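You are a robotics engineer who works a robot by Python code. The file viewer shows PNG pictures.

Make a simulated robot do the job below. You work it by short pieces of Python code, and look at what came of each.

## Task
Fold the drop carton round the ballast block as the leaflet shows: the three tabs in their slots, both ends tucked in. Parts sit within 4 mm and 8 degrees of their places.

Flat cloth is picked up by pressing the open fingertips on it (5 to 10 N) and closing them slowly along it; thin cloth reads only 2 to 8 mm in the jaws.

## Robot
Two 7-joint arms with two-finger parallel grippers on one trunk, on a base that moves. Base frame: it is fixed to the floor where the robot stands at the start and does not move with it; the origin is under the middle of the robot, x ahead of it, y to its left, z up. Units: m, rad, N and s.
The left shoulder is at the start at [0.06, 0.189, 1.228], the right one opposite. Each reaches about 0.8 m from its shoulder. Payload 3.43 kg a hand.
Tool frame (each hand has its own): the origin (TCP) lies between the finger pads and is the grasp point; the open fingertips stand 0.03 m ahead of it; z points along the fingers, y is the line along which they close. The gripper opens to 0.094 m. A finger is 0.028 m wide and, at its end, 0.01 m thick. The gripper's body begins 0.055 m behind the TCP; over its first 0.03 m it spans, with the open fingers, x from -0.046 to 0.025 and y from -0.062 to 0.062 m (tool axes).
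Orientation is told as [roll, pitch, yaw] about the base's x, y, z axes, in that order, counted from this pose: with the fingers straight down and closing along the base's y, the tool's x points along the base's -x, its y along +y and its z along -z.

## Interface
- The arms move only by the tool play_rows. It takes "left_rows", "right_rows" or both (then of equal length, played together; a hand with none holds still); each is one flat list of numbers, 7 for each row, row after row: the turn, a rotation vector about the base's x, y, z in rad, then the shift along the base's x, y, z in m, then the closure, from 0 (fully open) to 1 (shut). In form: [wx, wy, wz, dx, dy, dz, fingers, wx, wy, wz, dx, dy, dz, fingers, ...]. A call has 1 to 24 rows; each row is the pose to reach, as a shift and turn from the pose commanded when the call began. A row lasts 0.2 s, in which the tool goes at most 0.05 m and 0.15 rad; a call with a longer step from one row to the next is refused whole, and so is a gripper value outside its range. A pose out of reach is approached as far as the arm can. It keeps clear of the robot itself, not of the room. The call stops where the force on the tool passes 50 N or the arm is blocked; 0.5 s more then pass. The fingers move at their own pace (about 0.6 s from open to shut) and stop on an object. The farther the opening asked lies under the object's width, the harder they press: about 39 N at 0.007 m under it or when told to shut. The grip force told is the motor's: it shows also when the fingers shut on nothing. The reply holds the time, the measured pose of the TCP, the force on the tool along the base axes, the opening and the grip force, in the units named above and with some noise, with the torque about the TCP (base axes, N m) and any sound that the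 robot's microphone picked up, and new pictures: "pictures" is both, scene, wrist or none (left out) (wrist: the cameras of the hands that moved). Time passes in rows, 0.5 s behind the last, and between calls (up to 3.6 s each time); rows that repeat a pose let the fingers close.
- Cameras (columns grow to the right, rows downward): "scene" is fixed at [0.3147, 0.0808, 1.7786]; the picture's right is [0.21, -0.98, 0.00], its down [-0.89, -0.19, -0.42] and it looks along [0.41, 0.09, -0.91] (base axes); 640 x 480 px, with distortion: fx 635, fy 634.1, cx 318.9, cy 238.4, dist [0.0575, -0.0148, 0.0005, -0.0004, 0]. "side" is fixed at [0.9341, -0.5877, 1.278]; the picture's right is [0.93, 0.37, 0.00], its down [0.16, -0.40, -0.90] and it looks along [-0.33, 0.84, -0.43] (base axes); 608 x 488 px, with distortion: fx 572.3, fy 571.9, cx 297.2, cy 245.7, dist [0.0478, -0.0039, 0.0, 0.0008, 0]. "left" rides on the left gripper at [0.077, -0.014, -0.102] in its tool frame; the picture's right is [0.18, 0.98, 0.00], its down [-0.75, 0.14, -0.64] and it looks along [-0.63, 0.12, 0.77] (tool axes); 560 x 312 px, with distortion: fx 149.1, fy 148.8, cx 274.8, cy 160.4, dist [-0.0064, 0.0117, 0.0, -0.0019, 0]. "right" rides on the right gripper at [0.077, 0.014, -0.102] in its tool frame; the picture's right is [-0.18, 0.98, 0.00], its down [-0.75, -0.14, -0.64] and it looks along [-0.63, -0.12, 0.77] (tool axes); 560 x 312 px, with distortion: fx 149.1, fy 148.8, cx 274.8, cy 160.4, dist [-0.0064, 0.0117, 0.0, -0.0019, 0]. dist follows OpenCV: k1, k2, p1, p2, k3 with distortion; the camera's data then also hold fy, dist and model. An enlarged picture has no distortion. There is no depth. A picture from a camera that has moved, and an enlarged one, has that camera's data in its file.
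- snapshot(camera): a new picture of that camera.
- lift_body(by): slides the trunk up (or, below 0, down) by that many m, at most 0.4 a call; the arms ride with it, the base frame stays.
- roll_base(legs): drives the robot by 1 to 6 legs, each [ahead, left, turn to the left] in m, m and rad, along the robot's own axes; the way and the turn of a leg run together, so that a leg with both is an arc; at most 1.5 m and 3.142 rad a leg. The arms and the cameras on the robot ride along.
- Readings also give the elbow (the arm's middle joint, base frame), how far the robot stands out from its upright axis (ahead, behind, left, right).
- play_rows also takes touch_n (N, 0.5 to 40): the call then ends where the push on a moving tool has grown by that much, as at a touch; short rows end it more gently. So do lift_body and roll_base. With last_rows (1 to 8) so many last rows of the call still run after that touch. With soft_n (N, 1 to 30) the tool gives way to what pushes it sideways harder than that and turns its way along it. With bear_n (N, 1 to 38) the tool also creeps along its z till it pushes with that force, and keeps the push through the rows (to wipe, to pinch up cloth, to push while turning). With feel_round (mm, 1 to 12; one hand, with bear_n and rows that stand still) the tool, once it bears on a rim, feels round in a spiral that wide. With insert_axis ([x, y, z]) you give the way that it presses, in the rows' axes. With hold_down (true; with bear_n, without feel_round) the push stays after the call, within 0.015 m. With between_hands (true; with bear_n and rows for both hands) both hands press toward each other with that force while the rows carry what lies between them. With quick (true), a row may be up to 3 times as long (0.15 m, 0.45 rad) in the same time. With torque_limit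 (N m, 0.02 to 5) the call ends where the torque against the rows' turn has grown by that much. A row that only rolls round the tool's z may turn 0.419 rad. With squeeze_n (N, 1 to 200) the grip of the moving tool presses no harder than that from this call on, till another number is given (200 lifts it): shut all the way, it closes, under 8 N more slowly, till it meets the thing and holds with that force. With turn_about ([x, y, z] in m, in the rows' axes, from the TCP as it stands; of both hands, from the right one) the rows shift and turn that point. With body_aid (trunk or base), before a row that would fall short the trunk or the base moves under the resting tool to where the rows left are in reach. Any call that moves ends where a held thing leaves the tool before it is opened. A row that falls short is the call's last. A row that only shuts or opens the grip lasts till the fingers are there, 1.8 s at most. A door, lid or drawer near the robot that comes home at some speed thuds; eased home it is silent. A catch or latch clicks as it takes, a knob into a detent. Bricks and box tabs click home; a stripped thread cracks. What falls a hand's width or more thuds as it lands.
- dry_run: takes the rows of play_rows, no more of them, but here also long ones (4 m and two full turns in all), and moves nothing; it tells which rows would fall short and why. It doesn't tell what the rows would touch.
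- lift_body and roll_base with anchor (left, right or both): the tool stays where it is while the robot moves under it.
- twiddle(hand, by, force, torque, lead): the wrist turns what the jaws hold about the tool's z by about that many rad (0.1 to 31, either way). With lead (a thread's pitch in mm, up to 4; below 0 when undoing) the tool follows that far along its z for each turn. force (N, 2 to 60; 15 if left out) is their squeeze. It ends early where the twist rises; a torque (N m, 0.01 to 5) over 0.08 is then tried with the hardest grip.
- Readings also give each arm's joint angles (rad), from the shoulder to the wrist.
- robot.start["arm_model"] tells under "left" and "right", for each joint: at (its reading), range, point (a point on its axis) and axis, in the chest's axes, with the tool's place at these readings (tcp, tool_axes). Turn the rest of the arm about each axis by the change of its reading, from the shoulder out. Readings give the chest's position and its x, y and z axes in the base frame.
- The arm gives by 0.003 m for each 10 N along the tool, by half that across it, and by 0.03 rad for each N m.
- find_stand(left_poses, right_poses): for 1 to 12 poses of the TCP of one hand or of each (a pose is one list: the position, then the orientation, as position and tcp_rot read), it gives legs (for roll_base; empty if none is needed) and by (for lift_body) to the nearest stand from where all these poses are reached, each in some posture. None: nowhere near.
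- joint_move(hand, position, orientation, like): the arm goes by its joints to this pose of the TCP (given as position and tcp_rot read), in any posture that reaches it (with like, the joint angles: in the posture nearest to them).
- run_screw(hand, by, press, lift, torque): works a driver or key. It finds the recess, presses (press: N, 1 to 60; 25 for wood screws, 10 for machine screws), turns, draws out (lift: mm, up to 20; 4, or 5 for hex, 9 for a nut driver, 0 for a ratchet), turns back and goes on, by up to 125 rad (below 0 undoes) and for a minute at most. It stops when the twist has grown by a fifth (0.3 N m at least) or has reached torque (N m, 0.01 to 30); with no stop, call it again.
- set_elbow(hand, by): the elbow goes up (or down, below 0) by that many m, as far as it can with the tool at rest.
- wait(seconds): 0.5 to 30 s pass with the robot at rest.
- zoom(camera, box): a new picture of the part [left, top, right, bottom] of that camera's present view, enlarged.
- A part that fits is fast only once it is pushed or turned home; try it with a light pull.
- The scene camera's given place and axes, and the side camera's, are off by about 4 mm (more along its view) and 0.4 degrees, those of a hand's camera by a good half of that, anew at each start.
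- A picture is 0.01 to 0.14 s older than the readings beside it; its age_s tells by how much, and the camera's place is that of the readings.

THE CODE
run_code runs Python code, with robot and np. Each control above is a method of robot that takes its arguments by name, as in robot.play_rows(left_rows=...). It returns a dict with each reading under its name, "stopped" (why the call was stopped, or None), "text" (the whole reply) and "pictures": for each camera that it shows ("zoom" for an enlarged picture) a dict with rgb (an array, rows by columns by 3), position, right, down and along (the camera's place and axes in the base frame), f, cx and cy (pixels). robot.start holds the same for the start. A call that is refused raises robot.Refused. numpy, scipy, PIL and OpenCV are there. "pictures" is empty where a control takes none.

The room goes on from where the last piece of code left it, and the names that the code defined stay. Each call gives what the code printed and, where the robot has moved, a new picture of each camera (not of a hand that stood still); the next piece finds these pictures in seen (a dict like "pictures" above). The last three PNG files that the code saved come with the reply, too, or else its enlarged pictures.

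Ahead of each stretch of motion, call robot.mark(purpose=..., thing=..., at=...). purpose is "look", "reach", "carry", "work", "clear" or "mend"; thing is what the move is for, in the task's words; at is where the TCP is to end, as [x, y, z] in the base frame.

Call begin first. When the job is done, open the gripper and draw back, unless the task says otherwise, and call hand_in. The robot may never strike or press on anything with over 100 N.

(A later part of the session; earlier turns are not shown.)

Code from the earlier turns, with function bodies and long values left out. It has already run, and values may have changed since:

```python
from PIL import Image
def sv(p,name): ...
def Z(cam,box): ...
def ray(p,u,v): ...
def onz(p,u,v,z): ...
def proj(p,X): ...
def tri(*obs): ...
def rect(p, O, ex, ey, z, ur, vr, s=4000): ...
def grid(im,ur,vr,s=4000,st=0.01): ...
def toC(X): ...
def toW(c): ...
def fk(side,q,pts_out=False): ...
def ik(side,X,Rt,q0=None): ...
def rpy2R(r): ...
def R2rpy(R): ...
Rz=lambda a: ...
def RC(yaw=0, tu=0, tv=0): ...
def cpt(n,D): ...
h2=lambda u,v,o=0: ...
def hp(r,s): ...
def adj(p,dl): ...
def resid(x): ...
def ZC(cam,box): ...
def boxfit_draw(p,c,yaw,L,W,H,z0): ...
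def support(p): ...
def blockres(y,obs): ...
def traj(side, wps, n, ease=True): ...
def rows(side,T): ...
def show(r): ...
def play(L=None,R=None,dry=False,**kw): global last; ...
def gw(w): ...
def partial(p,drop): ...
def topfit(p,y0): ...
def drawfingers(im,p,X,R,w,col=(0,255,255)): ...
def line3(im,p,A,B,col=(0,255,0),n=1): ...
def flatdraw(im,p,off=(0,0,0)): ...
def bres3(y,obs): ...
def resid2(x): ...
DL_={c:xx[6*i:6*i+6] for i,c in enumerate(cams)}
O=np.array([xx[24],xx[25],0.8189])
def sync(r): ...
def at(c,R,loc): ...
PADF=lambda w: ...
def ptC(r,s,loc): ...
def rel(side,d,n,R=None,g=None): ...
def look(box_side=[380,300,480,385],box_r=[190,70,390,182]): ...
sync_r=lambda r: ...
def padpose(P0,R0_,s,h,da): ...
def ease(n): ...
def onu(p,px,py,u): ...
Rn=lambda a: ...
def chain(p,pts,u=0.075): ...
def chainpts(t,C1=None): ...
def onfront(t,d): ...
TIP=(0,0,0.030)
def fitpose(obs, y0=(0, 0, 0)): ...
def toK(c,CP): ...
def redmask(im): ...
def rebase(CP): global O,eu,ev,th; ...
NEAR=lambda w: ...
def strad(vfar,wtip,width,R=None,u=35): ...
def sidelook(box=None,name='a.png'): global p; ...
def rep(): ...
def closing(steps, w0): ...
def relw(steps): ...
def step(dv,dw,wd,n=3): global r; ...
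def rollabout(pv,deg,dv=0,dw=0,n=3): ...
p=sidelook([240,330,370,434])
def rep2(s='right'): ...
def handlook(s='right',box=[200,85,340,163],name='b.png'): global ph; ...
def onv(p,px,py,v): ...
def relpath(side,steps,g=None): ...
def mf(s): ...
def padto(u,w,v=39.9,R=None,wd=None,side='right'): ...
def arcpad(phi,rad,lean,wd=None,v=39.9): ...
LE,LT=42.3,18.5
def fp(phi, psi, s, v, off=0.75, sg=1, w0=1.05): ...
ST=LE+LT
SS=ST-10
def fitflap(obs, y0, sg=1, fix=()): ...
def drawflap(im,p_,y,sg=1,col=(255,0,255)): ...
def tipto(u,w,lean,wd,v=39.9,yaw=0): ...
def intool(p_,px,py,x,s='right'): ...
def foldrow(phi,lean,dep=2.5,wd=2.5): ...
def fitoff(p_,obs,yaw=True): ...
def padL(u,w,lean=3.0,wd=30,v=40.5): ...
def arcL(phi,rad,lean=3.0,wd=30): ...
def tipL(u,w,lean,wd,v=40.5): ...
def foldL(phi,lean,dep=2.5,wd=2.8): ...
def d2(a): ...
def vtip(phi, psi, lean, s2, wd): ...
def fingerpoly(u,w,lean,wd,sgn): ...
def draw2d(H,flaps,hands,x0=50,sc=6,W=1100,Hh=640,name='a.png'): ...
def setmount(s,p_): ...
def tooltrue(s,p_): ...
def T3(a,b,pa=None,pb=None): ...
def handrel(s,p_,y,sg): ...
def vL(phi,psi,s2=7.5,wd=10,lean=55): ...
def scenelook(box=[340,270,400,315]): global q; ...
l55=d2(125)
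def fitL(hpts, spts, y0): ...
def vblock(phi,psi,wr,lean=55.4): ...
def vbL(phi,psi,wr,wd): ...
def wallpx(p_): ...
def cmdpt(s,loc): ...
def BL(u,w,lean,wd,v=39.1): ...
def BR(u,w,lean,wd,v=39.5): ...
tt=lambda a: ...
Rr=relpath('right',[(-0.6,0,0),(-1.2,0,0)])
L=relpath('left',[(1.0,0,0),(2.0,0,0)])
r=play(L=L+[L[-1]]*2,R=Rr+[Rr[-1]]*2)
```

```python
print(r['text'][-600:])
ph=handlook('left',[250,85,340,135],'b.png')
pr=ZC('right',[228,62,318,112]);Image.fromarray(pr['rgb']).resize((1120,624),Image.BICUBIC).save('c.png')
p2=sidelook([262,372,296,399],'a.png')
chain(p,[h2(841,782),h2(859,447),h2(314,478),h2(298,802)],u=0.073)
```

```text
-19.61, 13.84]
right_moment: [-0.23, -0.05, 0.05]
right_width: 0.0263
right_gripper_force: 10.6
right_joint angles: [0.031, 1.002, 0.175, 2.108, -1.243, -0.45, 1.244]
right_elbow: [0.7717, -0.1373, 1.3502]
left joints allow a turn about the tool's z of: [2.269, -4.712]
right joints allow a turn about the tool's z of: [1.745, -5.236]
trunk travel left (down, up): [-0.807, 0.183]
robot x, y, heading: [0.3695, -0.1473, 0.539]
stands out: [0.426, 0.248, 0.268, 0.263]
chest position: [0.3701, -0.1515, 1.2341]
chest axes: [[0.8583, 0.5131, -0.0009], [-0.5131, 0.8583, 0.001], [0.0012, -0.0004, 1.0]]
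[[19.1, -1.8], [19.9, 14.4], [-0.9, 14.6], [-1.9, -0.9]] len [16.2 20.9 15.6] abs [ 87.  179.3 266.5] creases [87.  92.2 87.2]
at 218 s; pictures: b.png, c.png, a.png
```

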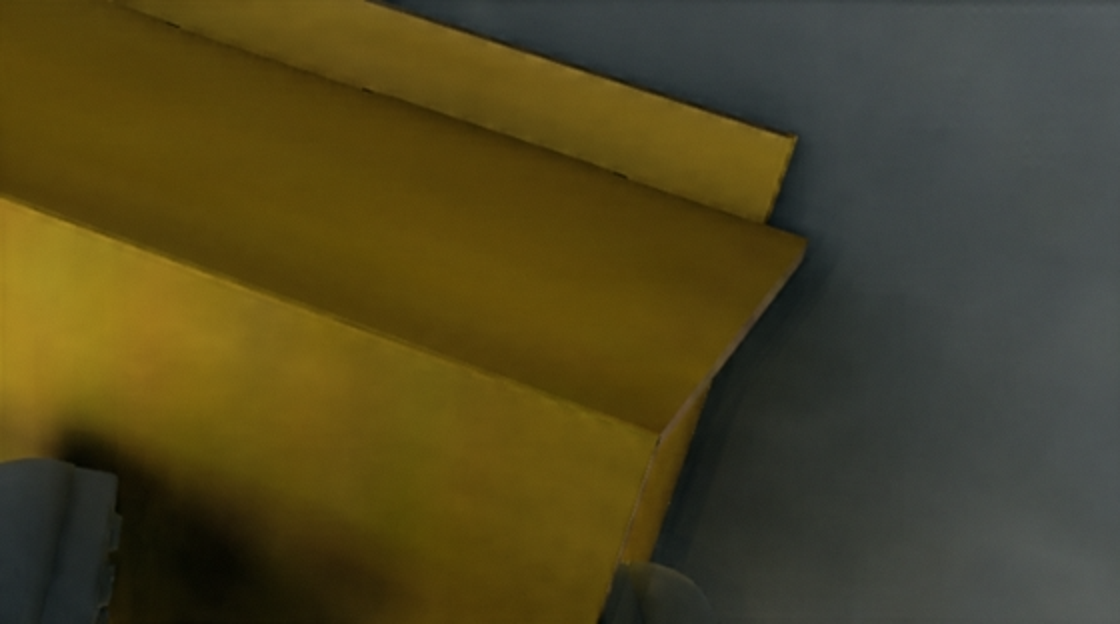

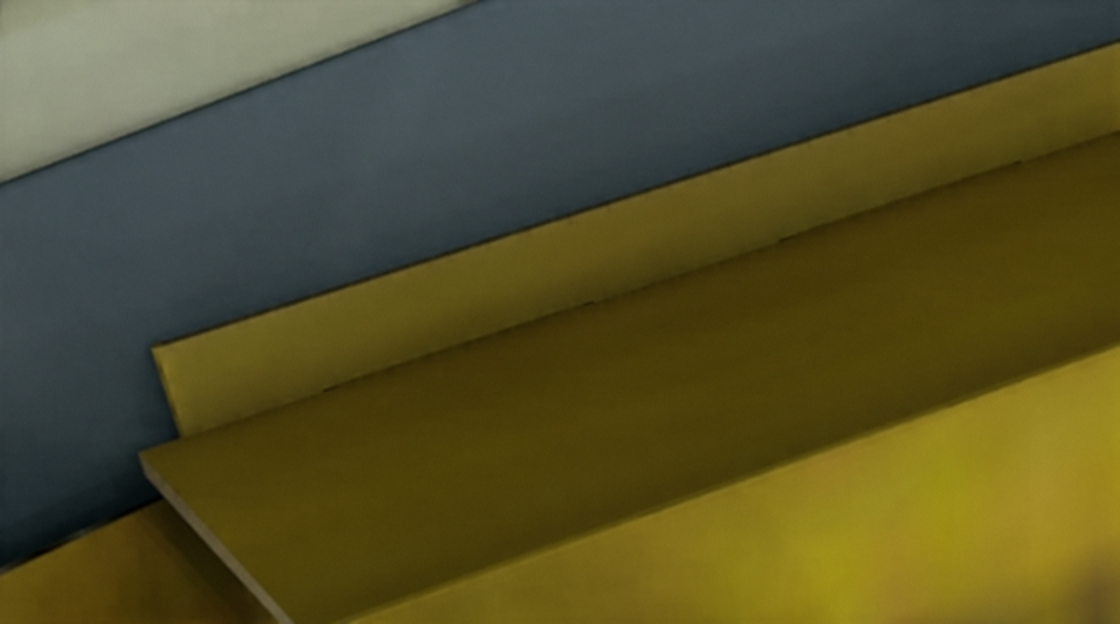

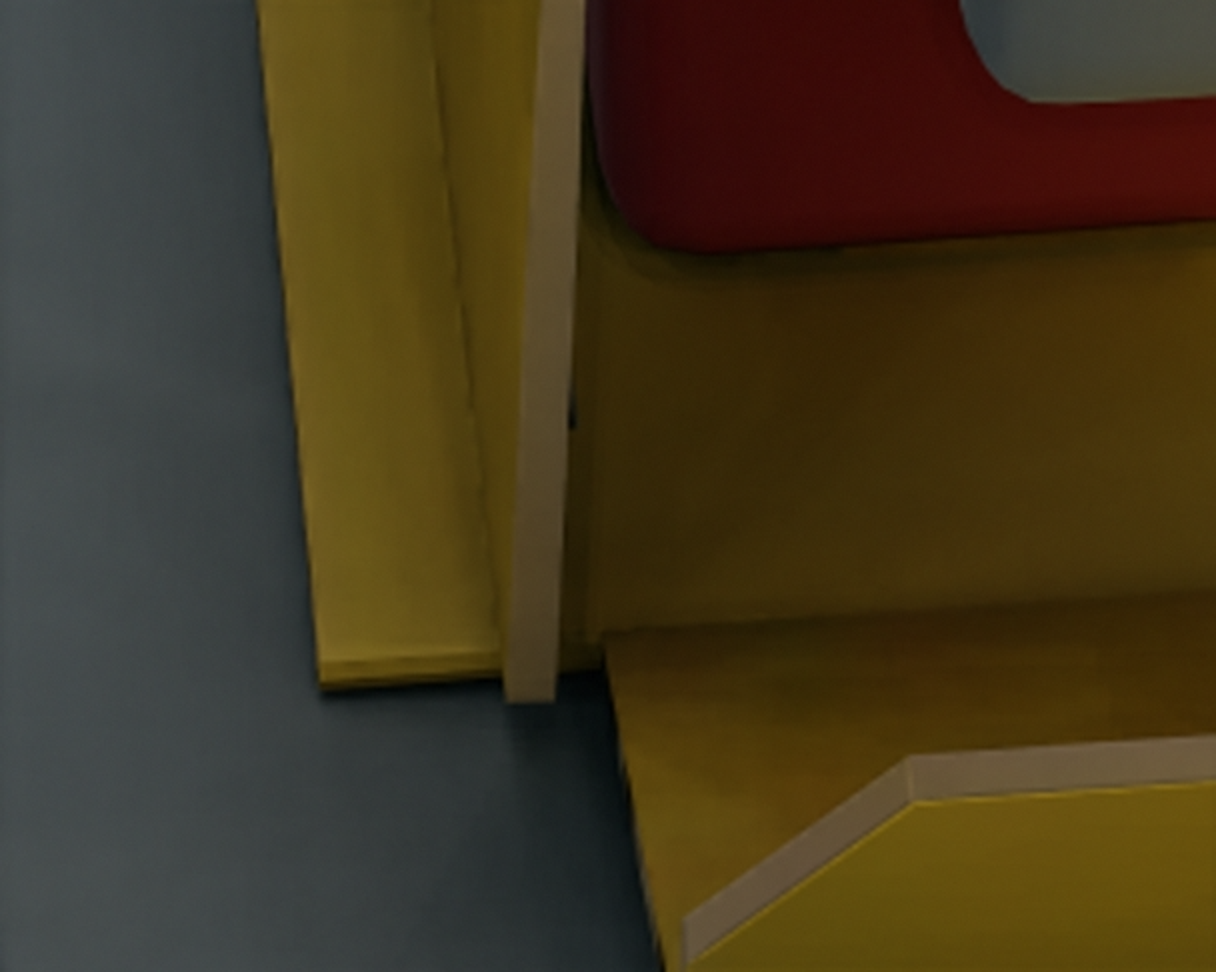

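```python
Rr=relpath('right',[(2,0,0.5),(4.5,0,1.6),(7,0,3.2),(8.8,0,4.8)])
L=relpath('left',[(-1.3,0,0.1),(-2.8,0,0.3),(-4.4,0,0.5),(-5.6,0,0.6)])
robot.mark(purpose='clear',thing='left end flap',at=list(Rr[-1][0]))
r=play(L=L+[L[-1]]*2,R=Rr+[Rr[-1]]*2);rep2('left');rep2('right');print(mf('right'),mf('left'))
ph=handlook('left',[250,85,340,135],'b.png')
sidelook([255,318,355,408],'c.png');print('after',wallpx(p))
```

```text
stopped: None  t 220.0
left C [-69.9  38.9  71.2] cmd [-69.6  39.1  71.2] rerr 0.1 F [-0.5 -0.6 -0.8] w 0.0339 0.7 q [-0.251, 0.764, 0.613, 1.724, 1.672, 0.433, -1.475]
right C [70.1 38.8 71.1] cmd [70.5 39.5 71.6] rerr 0.2 F [-0.3 -0.1  0.5] w 0.0242 1.2 q [0.052, 1.004, 0.173, 2.11, -1.267, -0.461, 1.244]
  | left_mean force: [-0.24, 0.48, -0.56]
  | right_mean force: [-0.79, 0.26, 1.15]
  | left joints allow a turn about the tool's z of: [2.269, -4.712]
  | right joints allow a turn about the tool's z of: [1.745, -5.236]
left y- pad [-41.9  38.8  51.2] y+ pad [-72.6  38.8  36.8] lean u,v -25.0 0.1 yaw -0.1
right y- pad [68.4 38.7 38.8] y+ pad [46.5 38.7 49.1] lean u,v 25.1 0.1 yaw -0.1
[-0.6 -0.6  1.2] [-0.5  0.  -0.6]
after (array([157.05, 152.52]), np.float64(1.39))
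at 220 s; pictures: scene, side, b.png, c.png
```

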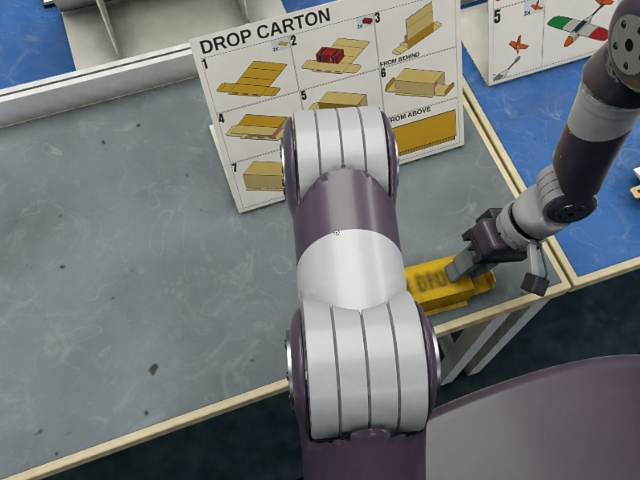

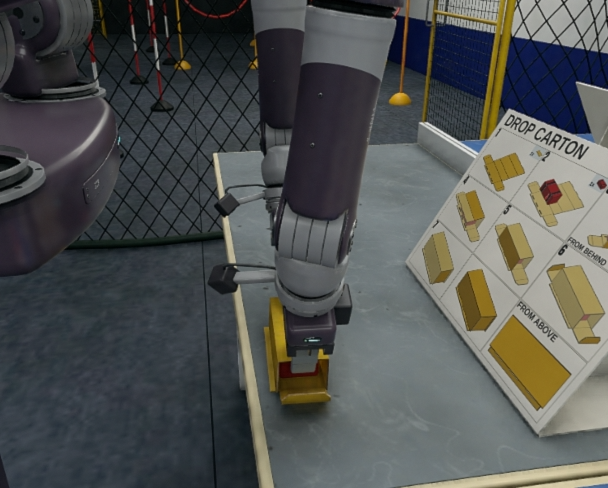

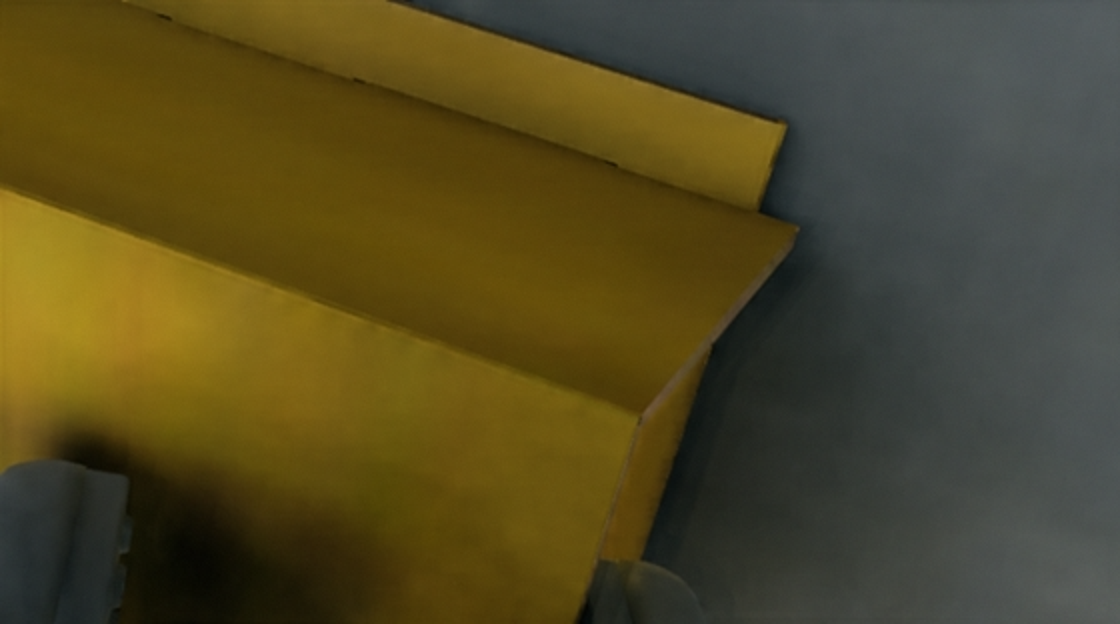

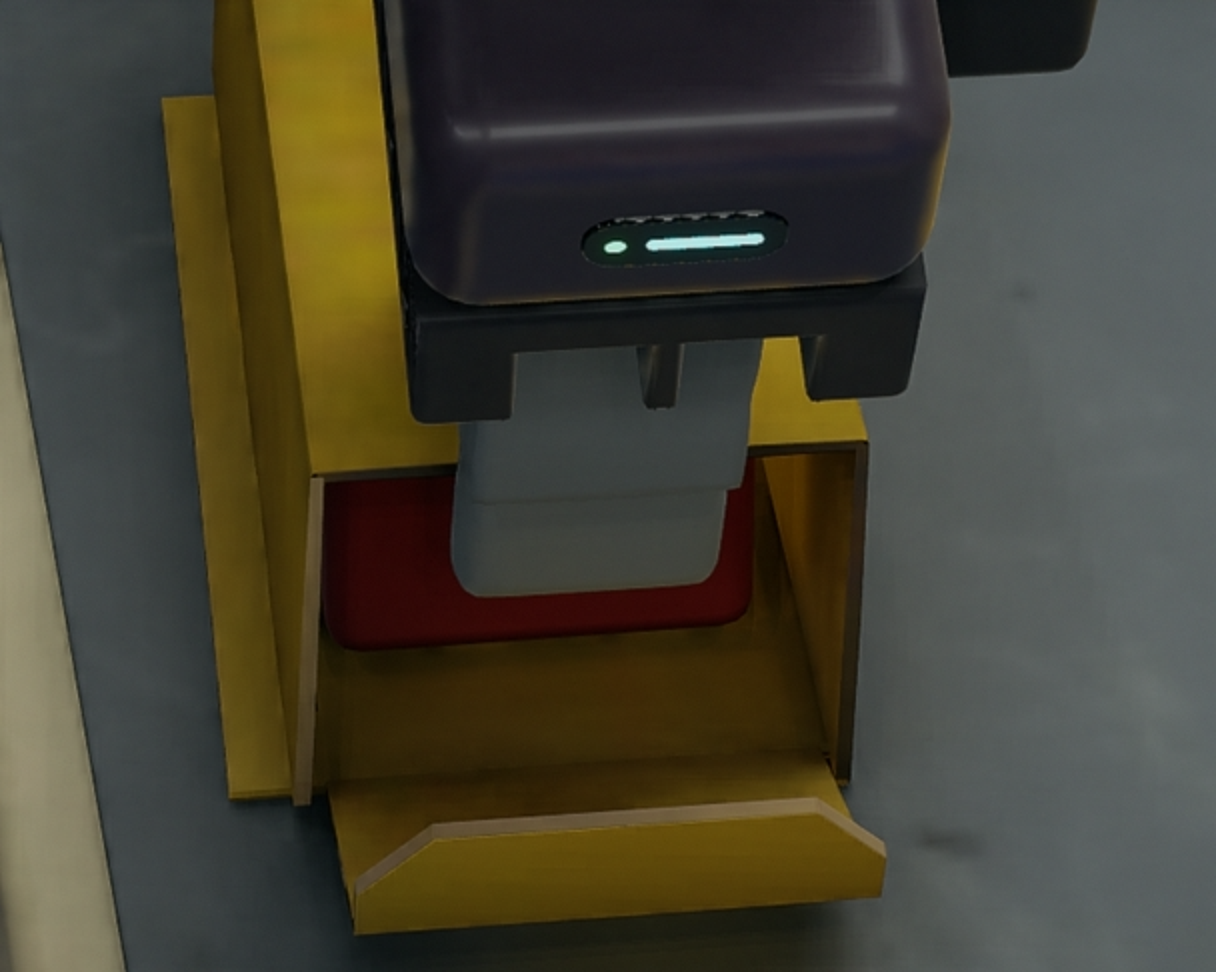

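```python
chain(p,[h2(842,783),h2(861,447),h2(317,478),h2(301,804)],u=0.073)
CP=fitpose([(p,(70.7,0,1.8),h2(229,793)),(p,(-70.7,0,1.8),h2(162,98))],(-2,0,0))
obs=[(p,(ST,19,.75),h2(433,825)),(p,(ST,59.3,.75),h2(815,799)),(p,(SS,10.7,.75),h2(358,880)),(p,(SS,67.5,.75),h2(885,845)),(p,(LE+.01,10.7,-.75),h2(356,934)),(p,(LE+.01,67.5,-.75),h2(881,896)),(p,('b',70.7,0,1.8),h2(229,793)),(p,('b',75,69.5,47.3),h2(861,447))]
y=fitflap(obs,[20,50,-2,0,0])
q=ZC('scene',[420,235,520,310]);Image.fromarray(q['rgb']).resize((1280,960),Image.BICUBIC).save('a.png')
```

```text
[[68.6, 1.0], [69.7, 47.4], [9.8, 47.9], [7.3, 3.3]] len [46.4 59.9 44.7] abs [ 88.6 179.5 266.8] creases [88.6 90.9 87.3]
pose [-2.11 -0.77  0.2 ] res [ 0.   0.2 -0.  -0.3]
phi psi du dv dw [20.1 50.2 -2.8 -0.1 -0.5] res [ 0.7  0.1  0.9 -0.  -2.1  0.1  0.9 -0.9 -1.2  0.1  0.9  0.5  1.9 -0.1
 -1.9  0.1]
at 220 s; pictures: a.png
```

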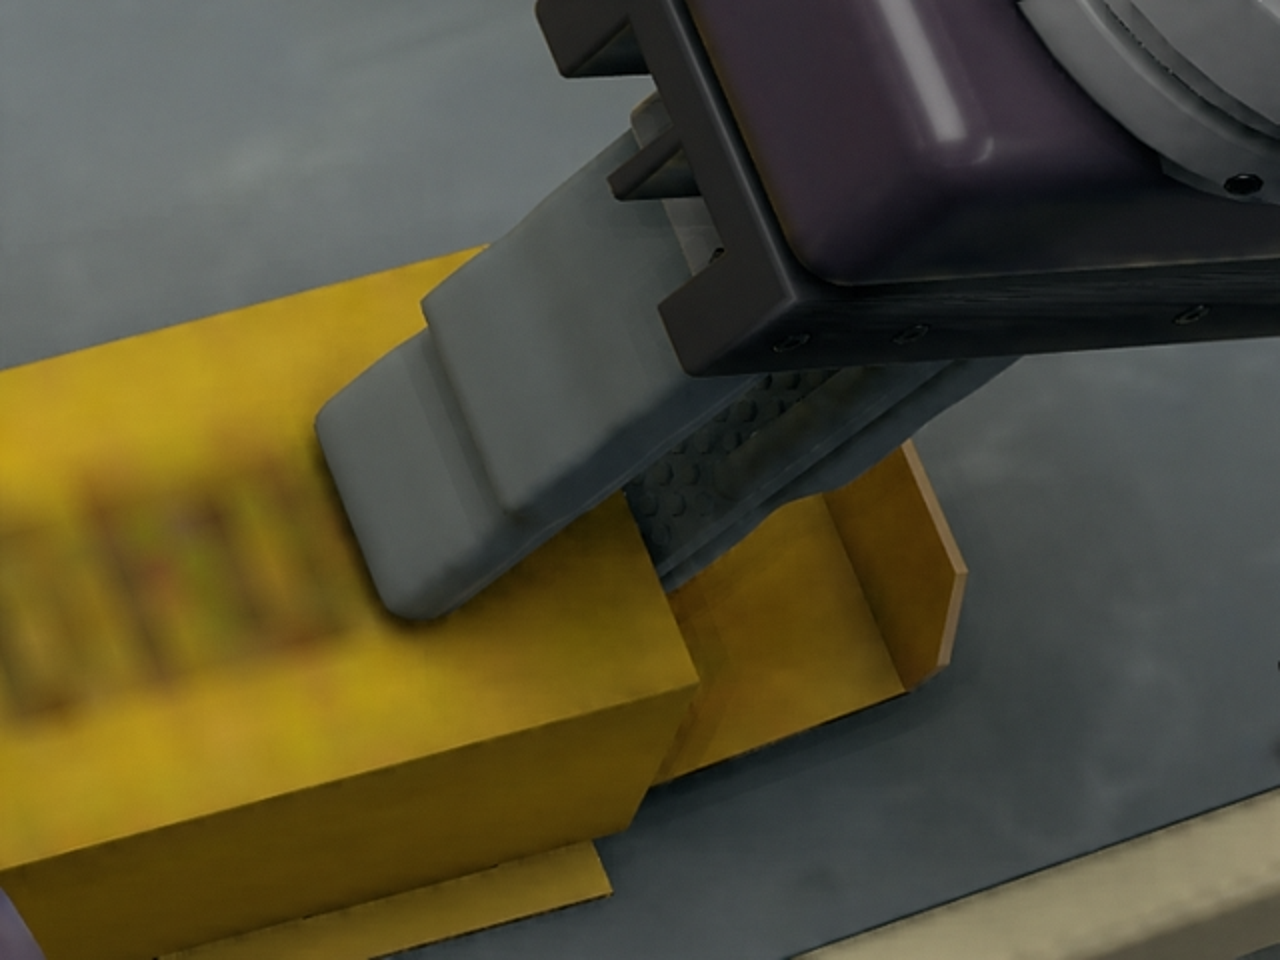

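```python
rebase((-2.3,-0.6,0.2))
HVR=np.array([70.5,2.3])
P1=HVR+vtip(20,50,55,7.5,13.4);print(P1,cmdpt('right',TIP).round(1),cmdpt('left',NEAR(0.034)).round(1))
wayR=[(63,48,25,24),(73,51.5,27,24),(86,52.5,31,19),(101,52,36,13.4),(116,50,41,13.4),(128.5,44.5,46,13.4),(135,36.5,50,13.4),(136,28.5,53,13.4),(133.5,23,54.7,13.4),(P1[0]+4.5,P1[1]+0.7,55,13.4)]
draw2d(HVR,[(20,50)],wayR,x0=30,sc=6,name='a.png')
VR=39.8
T=[tipto(*a,v=VR) for a in wayR]
stR=[tipto(*(HVR+vtip(a,b,55,9,13.4)),55,13.4,v=VR) for a,b in[(35,63),(54,100)]]
play(R=T+stR,dry=True)
sc_=ZC('scene',[480,120,640,330]);Image.fromarray(sc_['rgb']).save('b.png')
s0=adj(robot.snapshot(camera='scene')['pictures']['scene'],DL_['scene'])
print('stand on the other table',(toC(onz(s0,632,190,O[2]))*1000).round(0))
```

```text
[124.65088538  18.7393307 ] [60.3 39.9 44.4] [-69.9  39.9  36.8]
every row is in reach
stand on the other table [426. 122.  -0.]
at 220 s; pictures: scene, side, a.png, b.png
```

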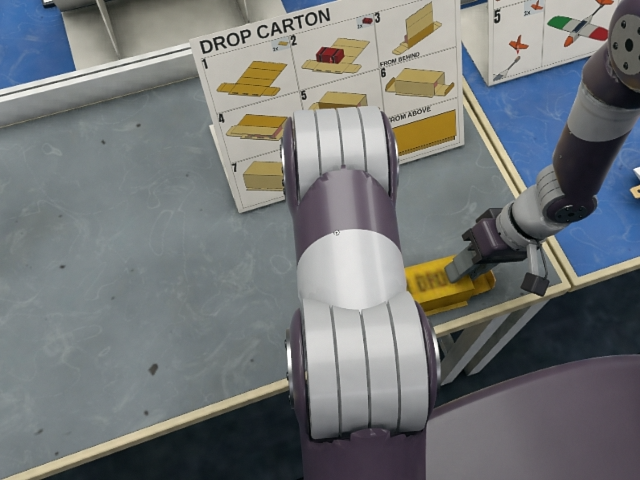

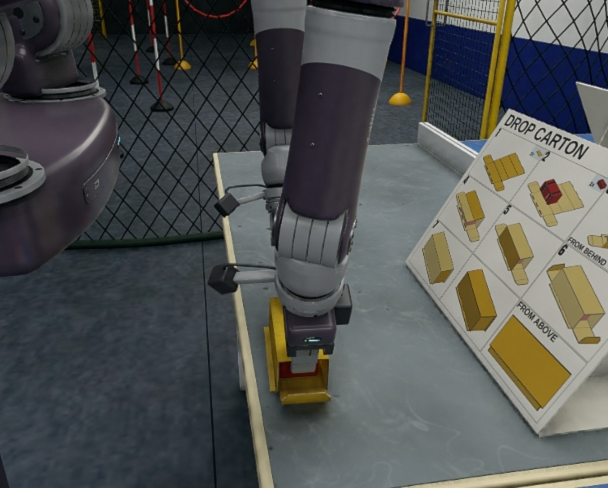

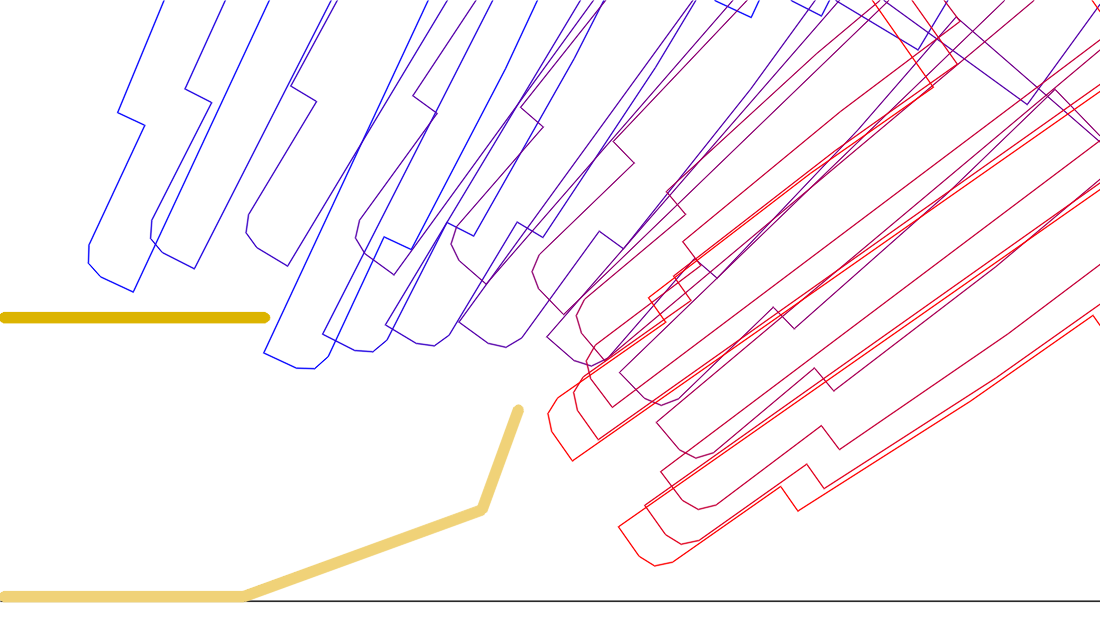

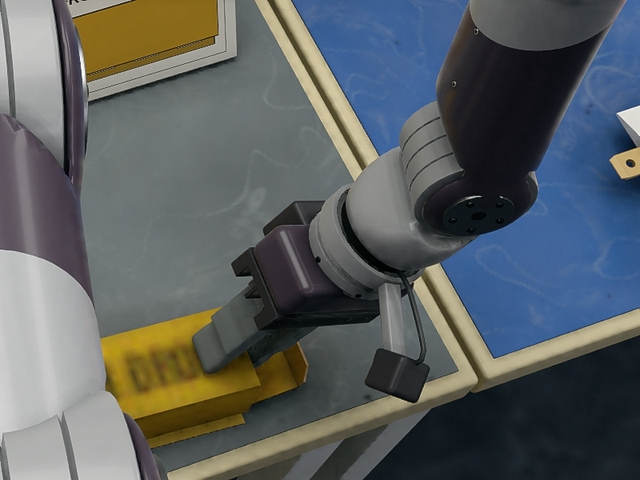

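```python
wayR[0]=(64.5,48,25,24);T=[tipto(*a,v=VR) for a in wayR]
robot.mark(purpose='reach',thing='right end flap',at=list(T[-1][0]))
r=play(R=T+[T[-1]]*2);rep2('right');print(mf('right'),mf('left'))
ph=handlook('right',[215,80,355,158]);setmount('right',ph)
im=ph['rgb'].copy();drawfingers(im,ph,*hp(r,'right'),r['right_width']);Image.fromarray(im).resize((1120,624),Image.BICUBIC).save('b.png')
scenelook([435,245,515,305])
```

```text
stopped: None  t 223.1
left C [-67.   39.8  71.4] cmd [-67.1  39.9  71.2] rerr 0.1 F [-0.4 -1.   0.3] w 0.0339 0.5 q [-0.25, 0.764, 0.613, 1.724, 1.674, 0.433, -1.477]
right C [153.3  38.2  35.1] cmd [153.7  39.8  36.6] rerr 0.2 F [ 0.   0.  -0.8] w 0.0137 0.1 q [0.56, 1.405, 0.045, 1.772, -2.026, -0.923, 1.482]
  | left_mean force: [-0.04, 0.89, 0.31]
  | right_mean force: [0.14, 0.15, -0.12]
  | right joints allow a turn about the tool's z of: [1.396, -4.538]
right y- pad [132.6  38.1  12.3] y+ pad [124.7  38.1  23.5] lean u,v 55.1 0.2 yaw 0.2
[-0.1  0.2 -0.1] [-0.8  0.4  0.3]
at 223 s; pictures: scene, right, side, b.png, a.png
```

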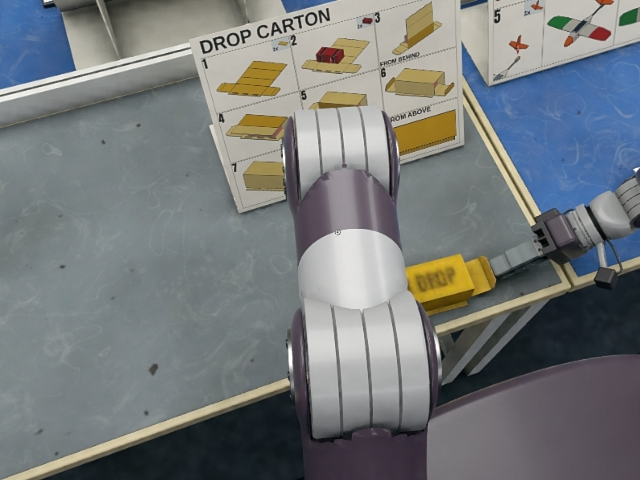

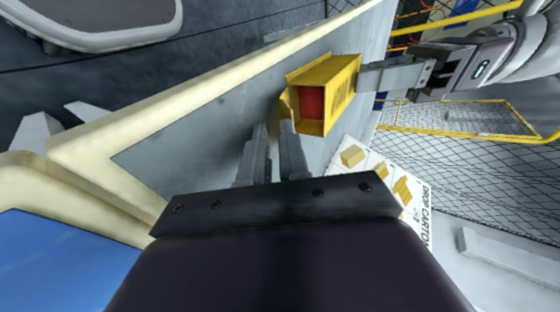

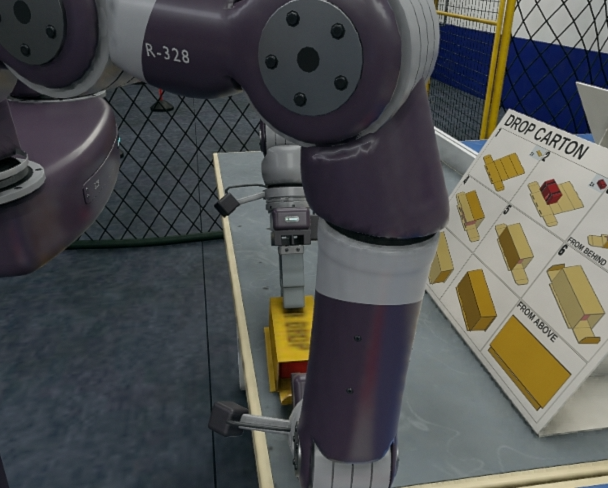

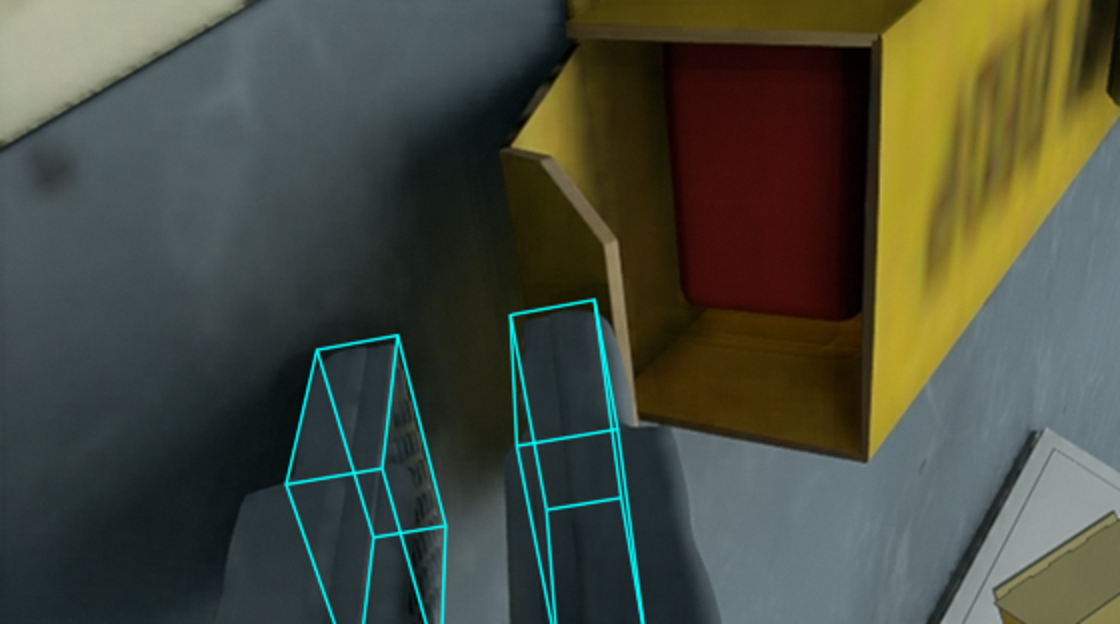

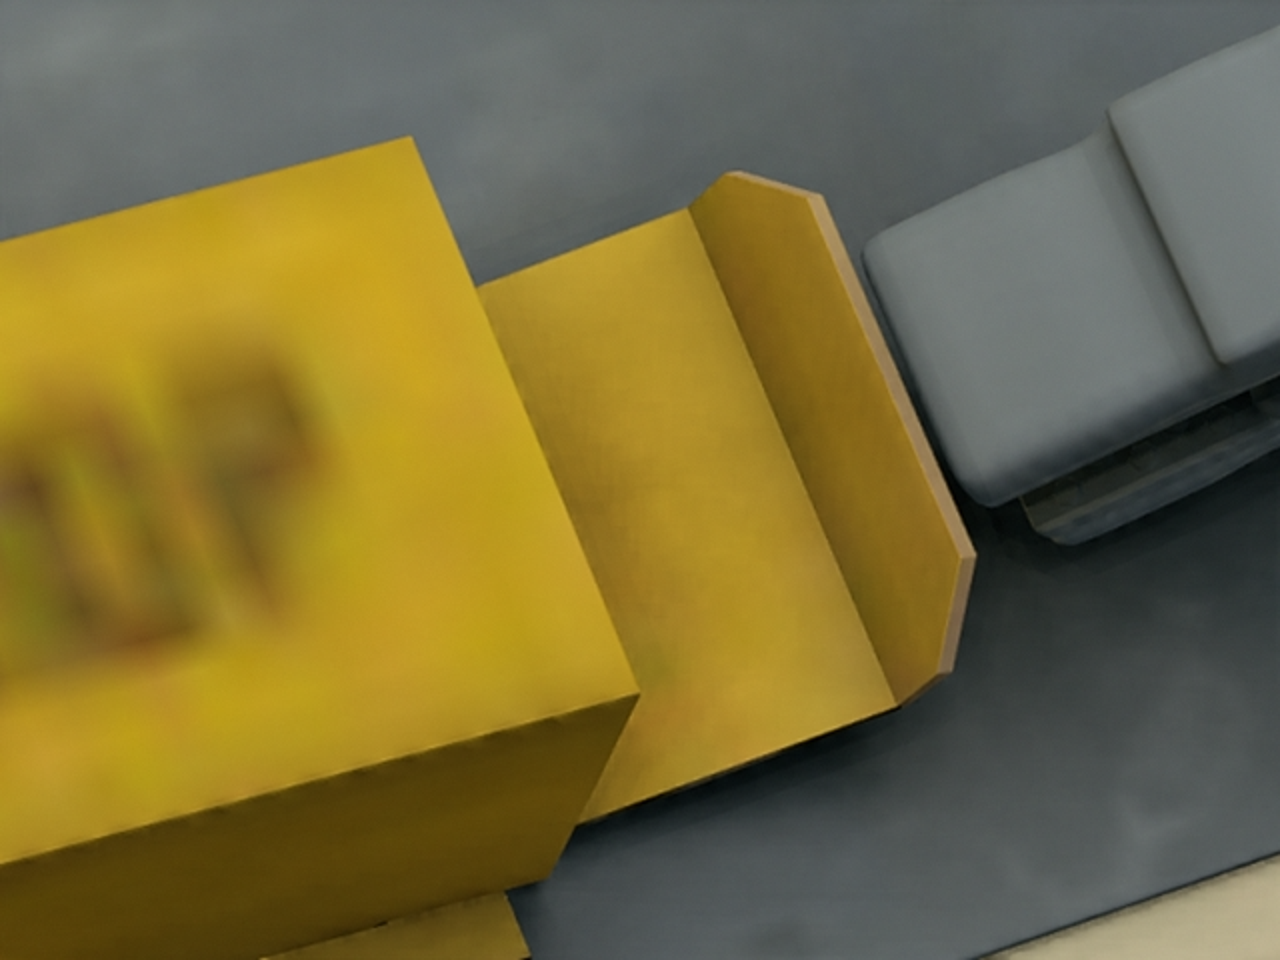

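```python
obs=[(ph,(ST,19,.75),h2(618,240)),(ph,(SS,10.7,.75),h2(552,156)),(ph,(LE-.7,10.8,.75),h2(511,147)),(ph,('b',75,7.1,3.4),h2(567,24)),(ph,('b',75,10.0,48.4),h2(881,35)),(ph,('b',75,70.5,48),h2(868,461)),
(q,(ST,19,.75),h2(960,557)),(q,(ST,59.3,.75),h2(807,196)),(q,(SS,10.7,.75),h2(939,672)),(q,(SS,67.5,.75),h2(726,175)),(q,(LE-.7,10.8,.75),h2(896,705)),(q,(LE-.7,67.4,.75),h2(688,208)),(q,('b',75,10.0,48.5),h2(639,693)),(q,('b',75,70.5,48),h2(412,136))]
y=fitflap(obs,[20,50,0,0,0]);handrel('right',ph,y,1)
y1=fitflap(obs[:6],[20,50,0,0,0]);handrel('right',ph,y1,1)
for yy in (y,y1):
    ub=(50.5+yy[2])/1000
    print('block back side',(onu(ph,*h2(770,314),ub)-yy[2:5]).round(1),'bottom',(onu(ph,*h2(672,180),ub)-yy[2:5]).round(1))
```

```text
phi psi du dv dw [20.1 51.7  0.5 -0.4  0.8] res [ 1.2  2.6  1.2  1.6  0.8  1.1  0.4  2.2  0.9  4.2  0.7  1.1  0.8  1.9
 -0.   1.   0.4  4.  -0.5 -1.7 -1.7  4.8 -3.5  1.3  3.1 -0.8  2.4  1. ]
TIP [57.4 16. ] A [53.3 21.9] B [61.5 10.1] lean 55.1 Hcmd [71.7  3.4] plane over lid corner 25.6 crease [39.7 14.6] tuck tip [45.5 32.2] A from crease 11.2 10.6 B off panel 10.9 below crease -19.0
phi psi du dv dw [20.2 51.5  0.7 -1.   0.7] res [ 0.   0.4  0.1 -0.7 -0.3 -1.2 -0.4  0.1  0.4  1.7  0.3 -0.3]
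TIP [57.2 16.1] A [53.1 22. ] B [61.4 10.2] lean 55.1 Hcmd [71.9  3.3] plane over lid corner 25.5 crease [39.7 14.6] tuck tip [45.5 32.1] A from crease 11.3 10.4 B off panel 10.8 below crease -18.8
block back side [50.5 60.5 20.9] bottom [50.5 38.   4. ]
block back side [50.5 61.1 21. ] bottom [50.5 38.6  4.2]
at 223 s; pictures: none, as the robot has not moved
```

```python
HVR=np.array([71.2,2.9])
pts=[vtip(a,b,55,7.5,13.4) for a,b in [(20,51),(26,55),(33,60),(39.5,68),(45,78),(49.5,88)]]+[vblock(51,95,14.2,55)[0],vblock(52.5,102,14.2,55)[0]]
print(np.round(pts,1).tolist())
T=[tipto(*(HVR+P),55,13.4,v=VR+0.5) for P in pts]
robot.mark(purpose='work',thing='fold the right end up and tuck it in',at=list(T[-1][0]))
r=play(R=T+[T[-1]]*2);rep2('right');print(mf('right'),mf('left'))
ph=handlook('right',[237,86,333,140]);scenelook([435,245,515,305])
```

```text
[[53.9, 16.6], [49.3, 21.5], [43.4, 26.3], [36.8, 29.7], [30.5, 31.2], [26.3, 32.3], [20.4, 34.9], [18.5, 34.0]]
stopped: None  t 225.2
left C [-67.2  39.4  71.8] cmd [-67.1  39.9  71.2] rerr 0.1 F [-0.3 -0.1  0.9] w 0.0338 0.1 q [-0.248, 0.761, 0.614, 1.726, 1.674, 0.433, -1.48]
right C [114.8  40.   53.1] cmd [114.3  40.3  54.1] rerr 0.2 F [ 1.5 -0.1  1.7] w 0.0137 0.9 q [0.45, 1.328, 0.086, 1.864, -1.874, -0.916, 1.414]
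  | left_mean force: [-0.18, 0.25, -0.52]
  | right_mean force: [0.63, -0.7, 1.77]
  | right joints allow a turn about the tool's z of: [1.571, -4.538]
right y- pad [94.1 39.9 30.3] y+ pad [86.3 39.9 41.6] lean u,v 55.1 0.2 yaw 0.2
[0.9 0.2 1.8] [-0.3 -0.  -0.5]
at 225 s; pictures: scene, right, side, b.png, a.png
```

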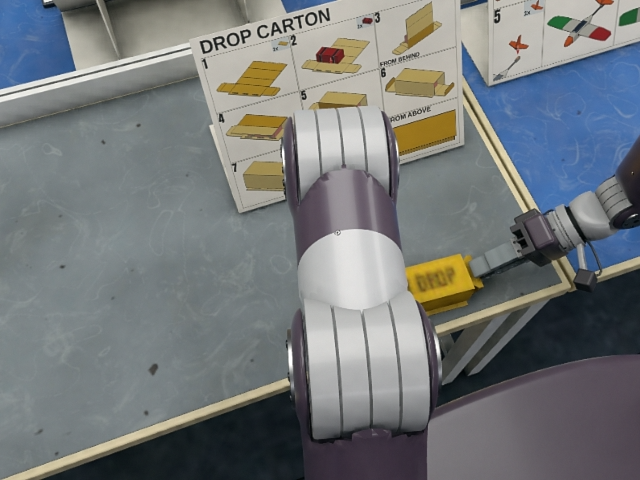

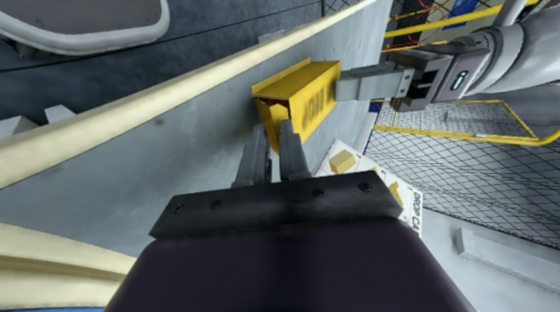

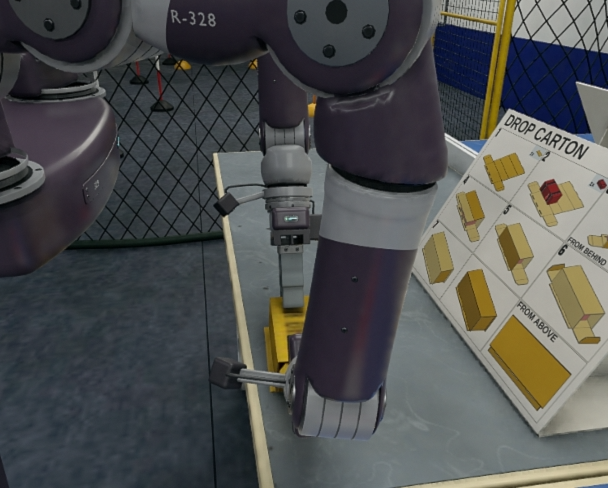

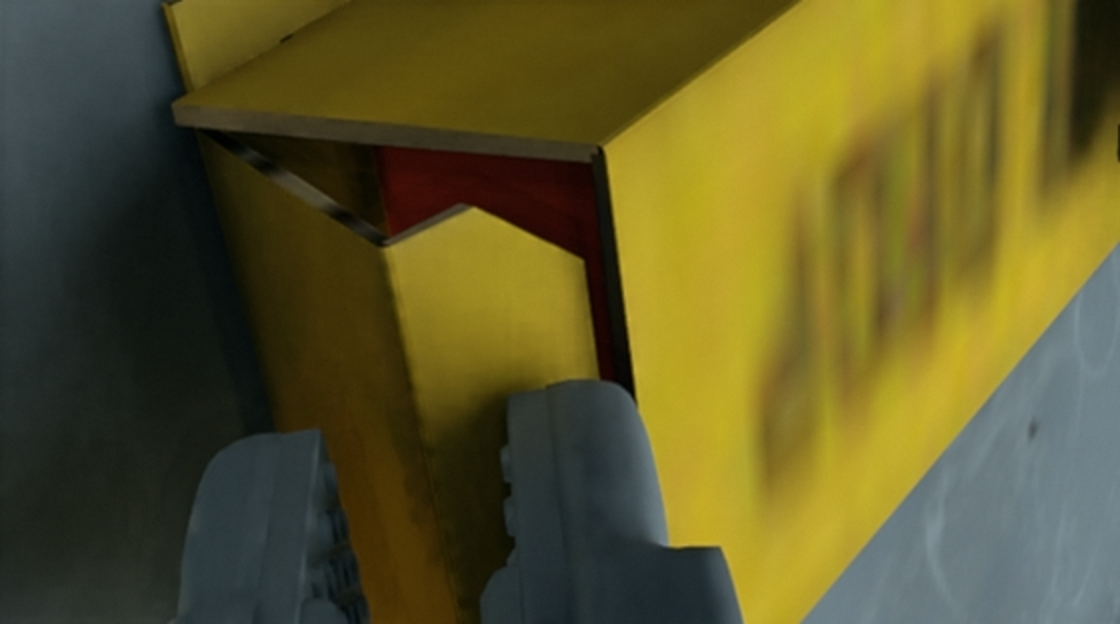

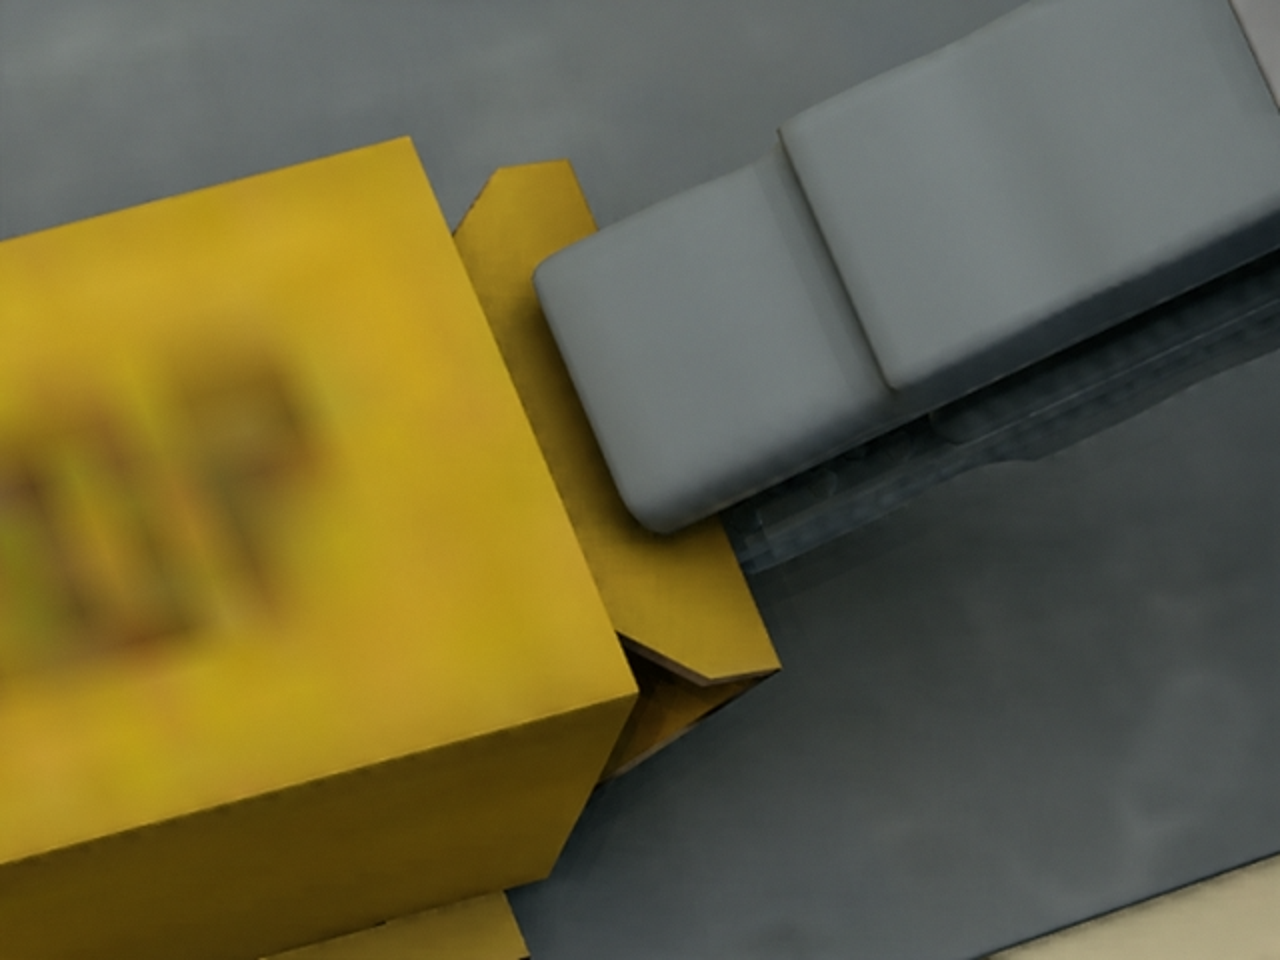

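```python
def fitR(hpts,spts,y0):
    kh=[(ST,19,-.75),(SS,10.7,-.75),(LE+.01,10.7,-.75),('b',75,7.1,3.4),('b',75,10.0,48.2)]
    ks=[(SS,10.7,-.75),(SS,67.5,-.75),(LE+.01,10.7,-.75),(LE+.01,67.5,-.75),('b',75,10.0,48.5),('b',75,70.5,48)]
    oh=[(ph,k_,h2(*a)) for k_,a in zip(kh,hpts) if a];os_=[(q,k_,h2(*a)) for k_,a in zip(ks,spts) if a]
    y=fitflap(oh+os_,y0,sg=1);handrel('right',ph,y,1);return y
y=fitR([(584,260),(472,207),(388,246),(172,106),(602,147)],[(708,679),(498,169),(780,669),(569,160),(638,692),(410,136)],[58,103,0,0,0])
```

```text
phi psi du dv dw [60.3 99.7  0.6  0.1  0.2] res [ 1.   0.8 -0.3 -1.2 -3.1 -0.8  3.2  0.6  1.2  3.6  0.6  3.2 -1.1 -0.7
 -0.6  3.3 -2.2  0.   2.  -1.6  1.9 -0.1]
TIP [19.1 34.8] A [15.  40.7] B [23.2 28.9] lean 55.1 Hcmd [70.6  2.1] plane over lid corner 4.9 crease [21.  36.7] tuck tip [ 3.6 43.1] A from crease 7.0 1.6 B off panel 5.1 below crease 5.7
at 225 s; pictures: none, as the robot has not moved
```

```python
c=cmdpt('right',TIP);Pc=np.array([c[0],c[2]]);tg=d2(160)
seq=[(1.7,0,13.4),(3.2,1.2,13.4),(3.3,2.6,8.6),(3.4,2.8,8.6)]
T=[tipto(*(Pc+a*tg+b*l55),55,wd,v=VR+0.5) for a,b,wd in seq]
robot.mark(purpose='work',thing='fold the right end up and tuck it in',at=list(T[-1][0]))
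r=play(R=T+[T[-1]]*2);rep2('right');print(mf('right'),mf('left'))
ph=handlook('right',[237,86,333,140]);scenelook([435,245,515,305])
```

```text
stopped: None  t 226.5
left C [-67.4  39.4  71.8] cmd [-67.1  39.9  71.2] rerr 0.1 F [-0.1  0.2  0. ] w 0.0338 0.0 q [-0.248, 0.761, 0.614, 1.726, 1.674, 0.433, -1.48]
right C [109.4  39.6  57.6] cmd [109.5  40.3  57.5] rerr 0.3 F [0.8 0.2 1.1] w 0.0083 2.4 q [0.435, 1.316, 0.089, 1.874, -1.859, -0.916, 1.41]
  | left_mean force: [0.32, 0.07, 0.17]
  | right_mean force: [-0.06, -0.83, 0.18]
  | right joints allow a turn about the tool's z of: [1.571, -4.363]
right y- pad [87.2 39.4 37. ] y+ pad [82.4 39.4 43.8] lean u,v 55.1 0.3 yaw 0.2
[ 0.7 -0.4  0.2] [0.1 0.3 0.2]
at 227 s; pictures: scene, right, side, b.png, a.png
```

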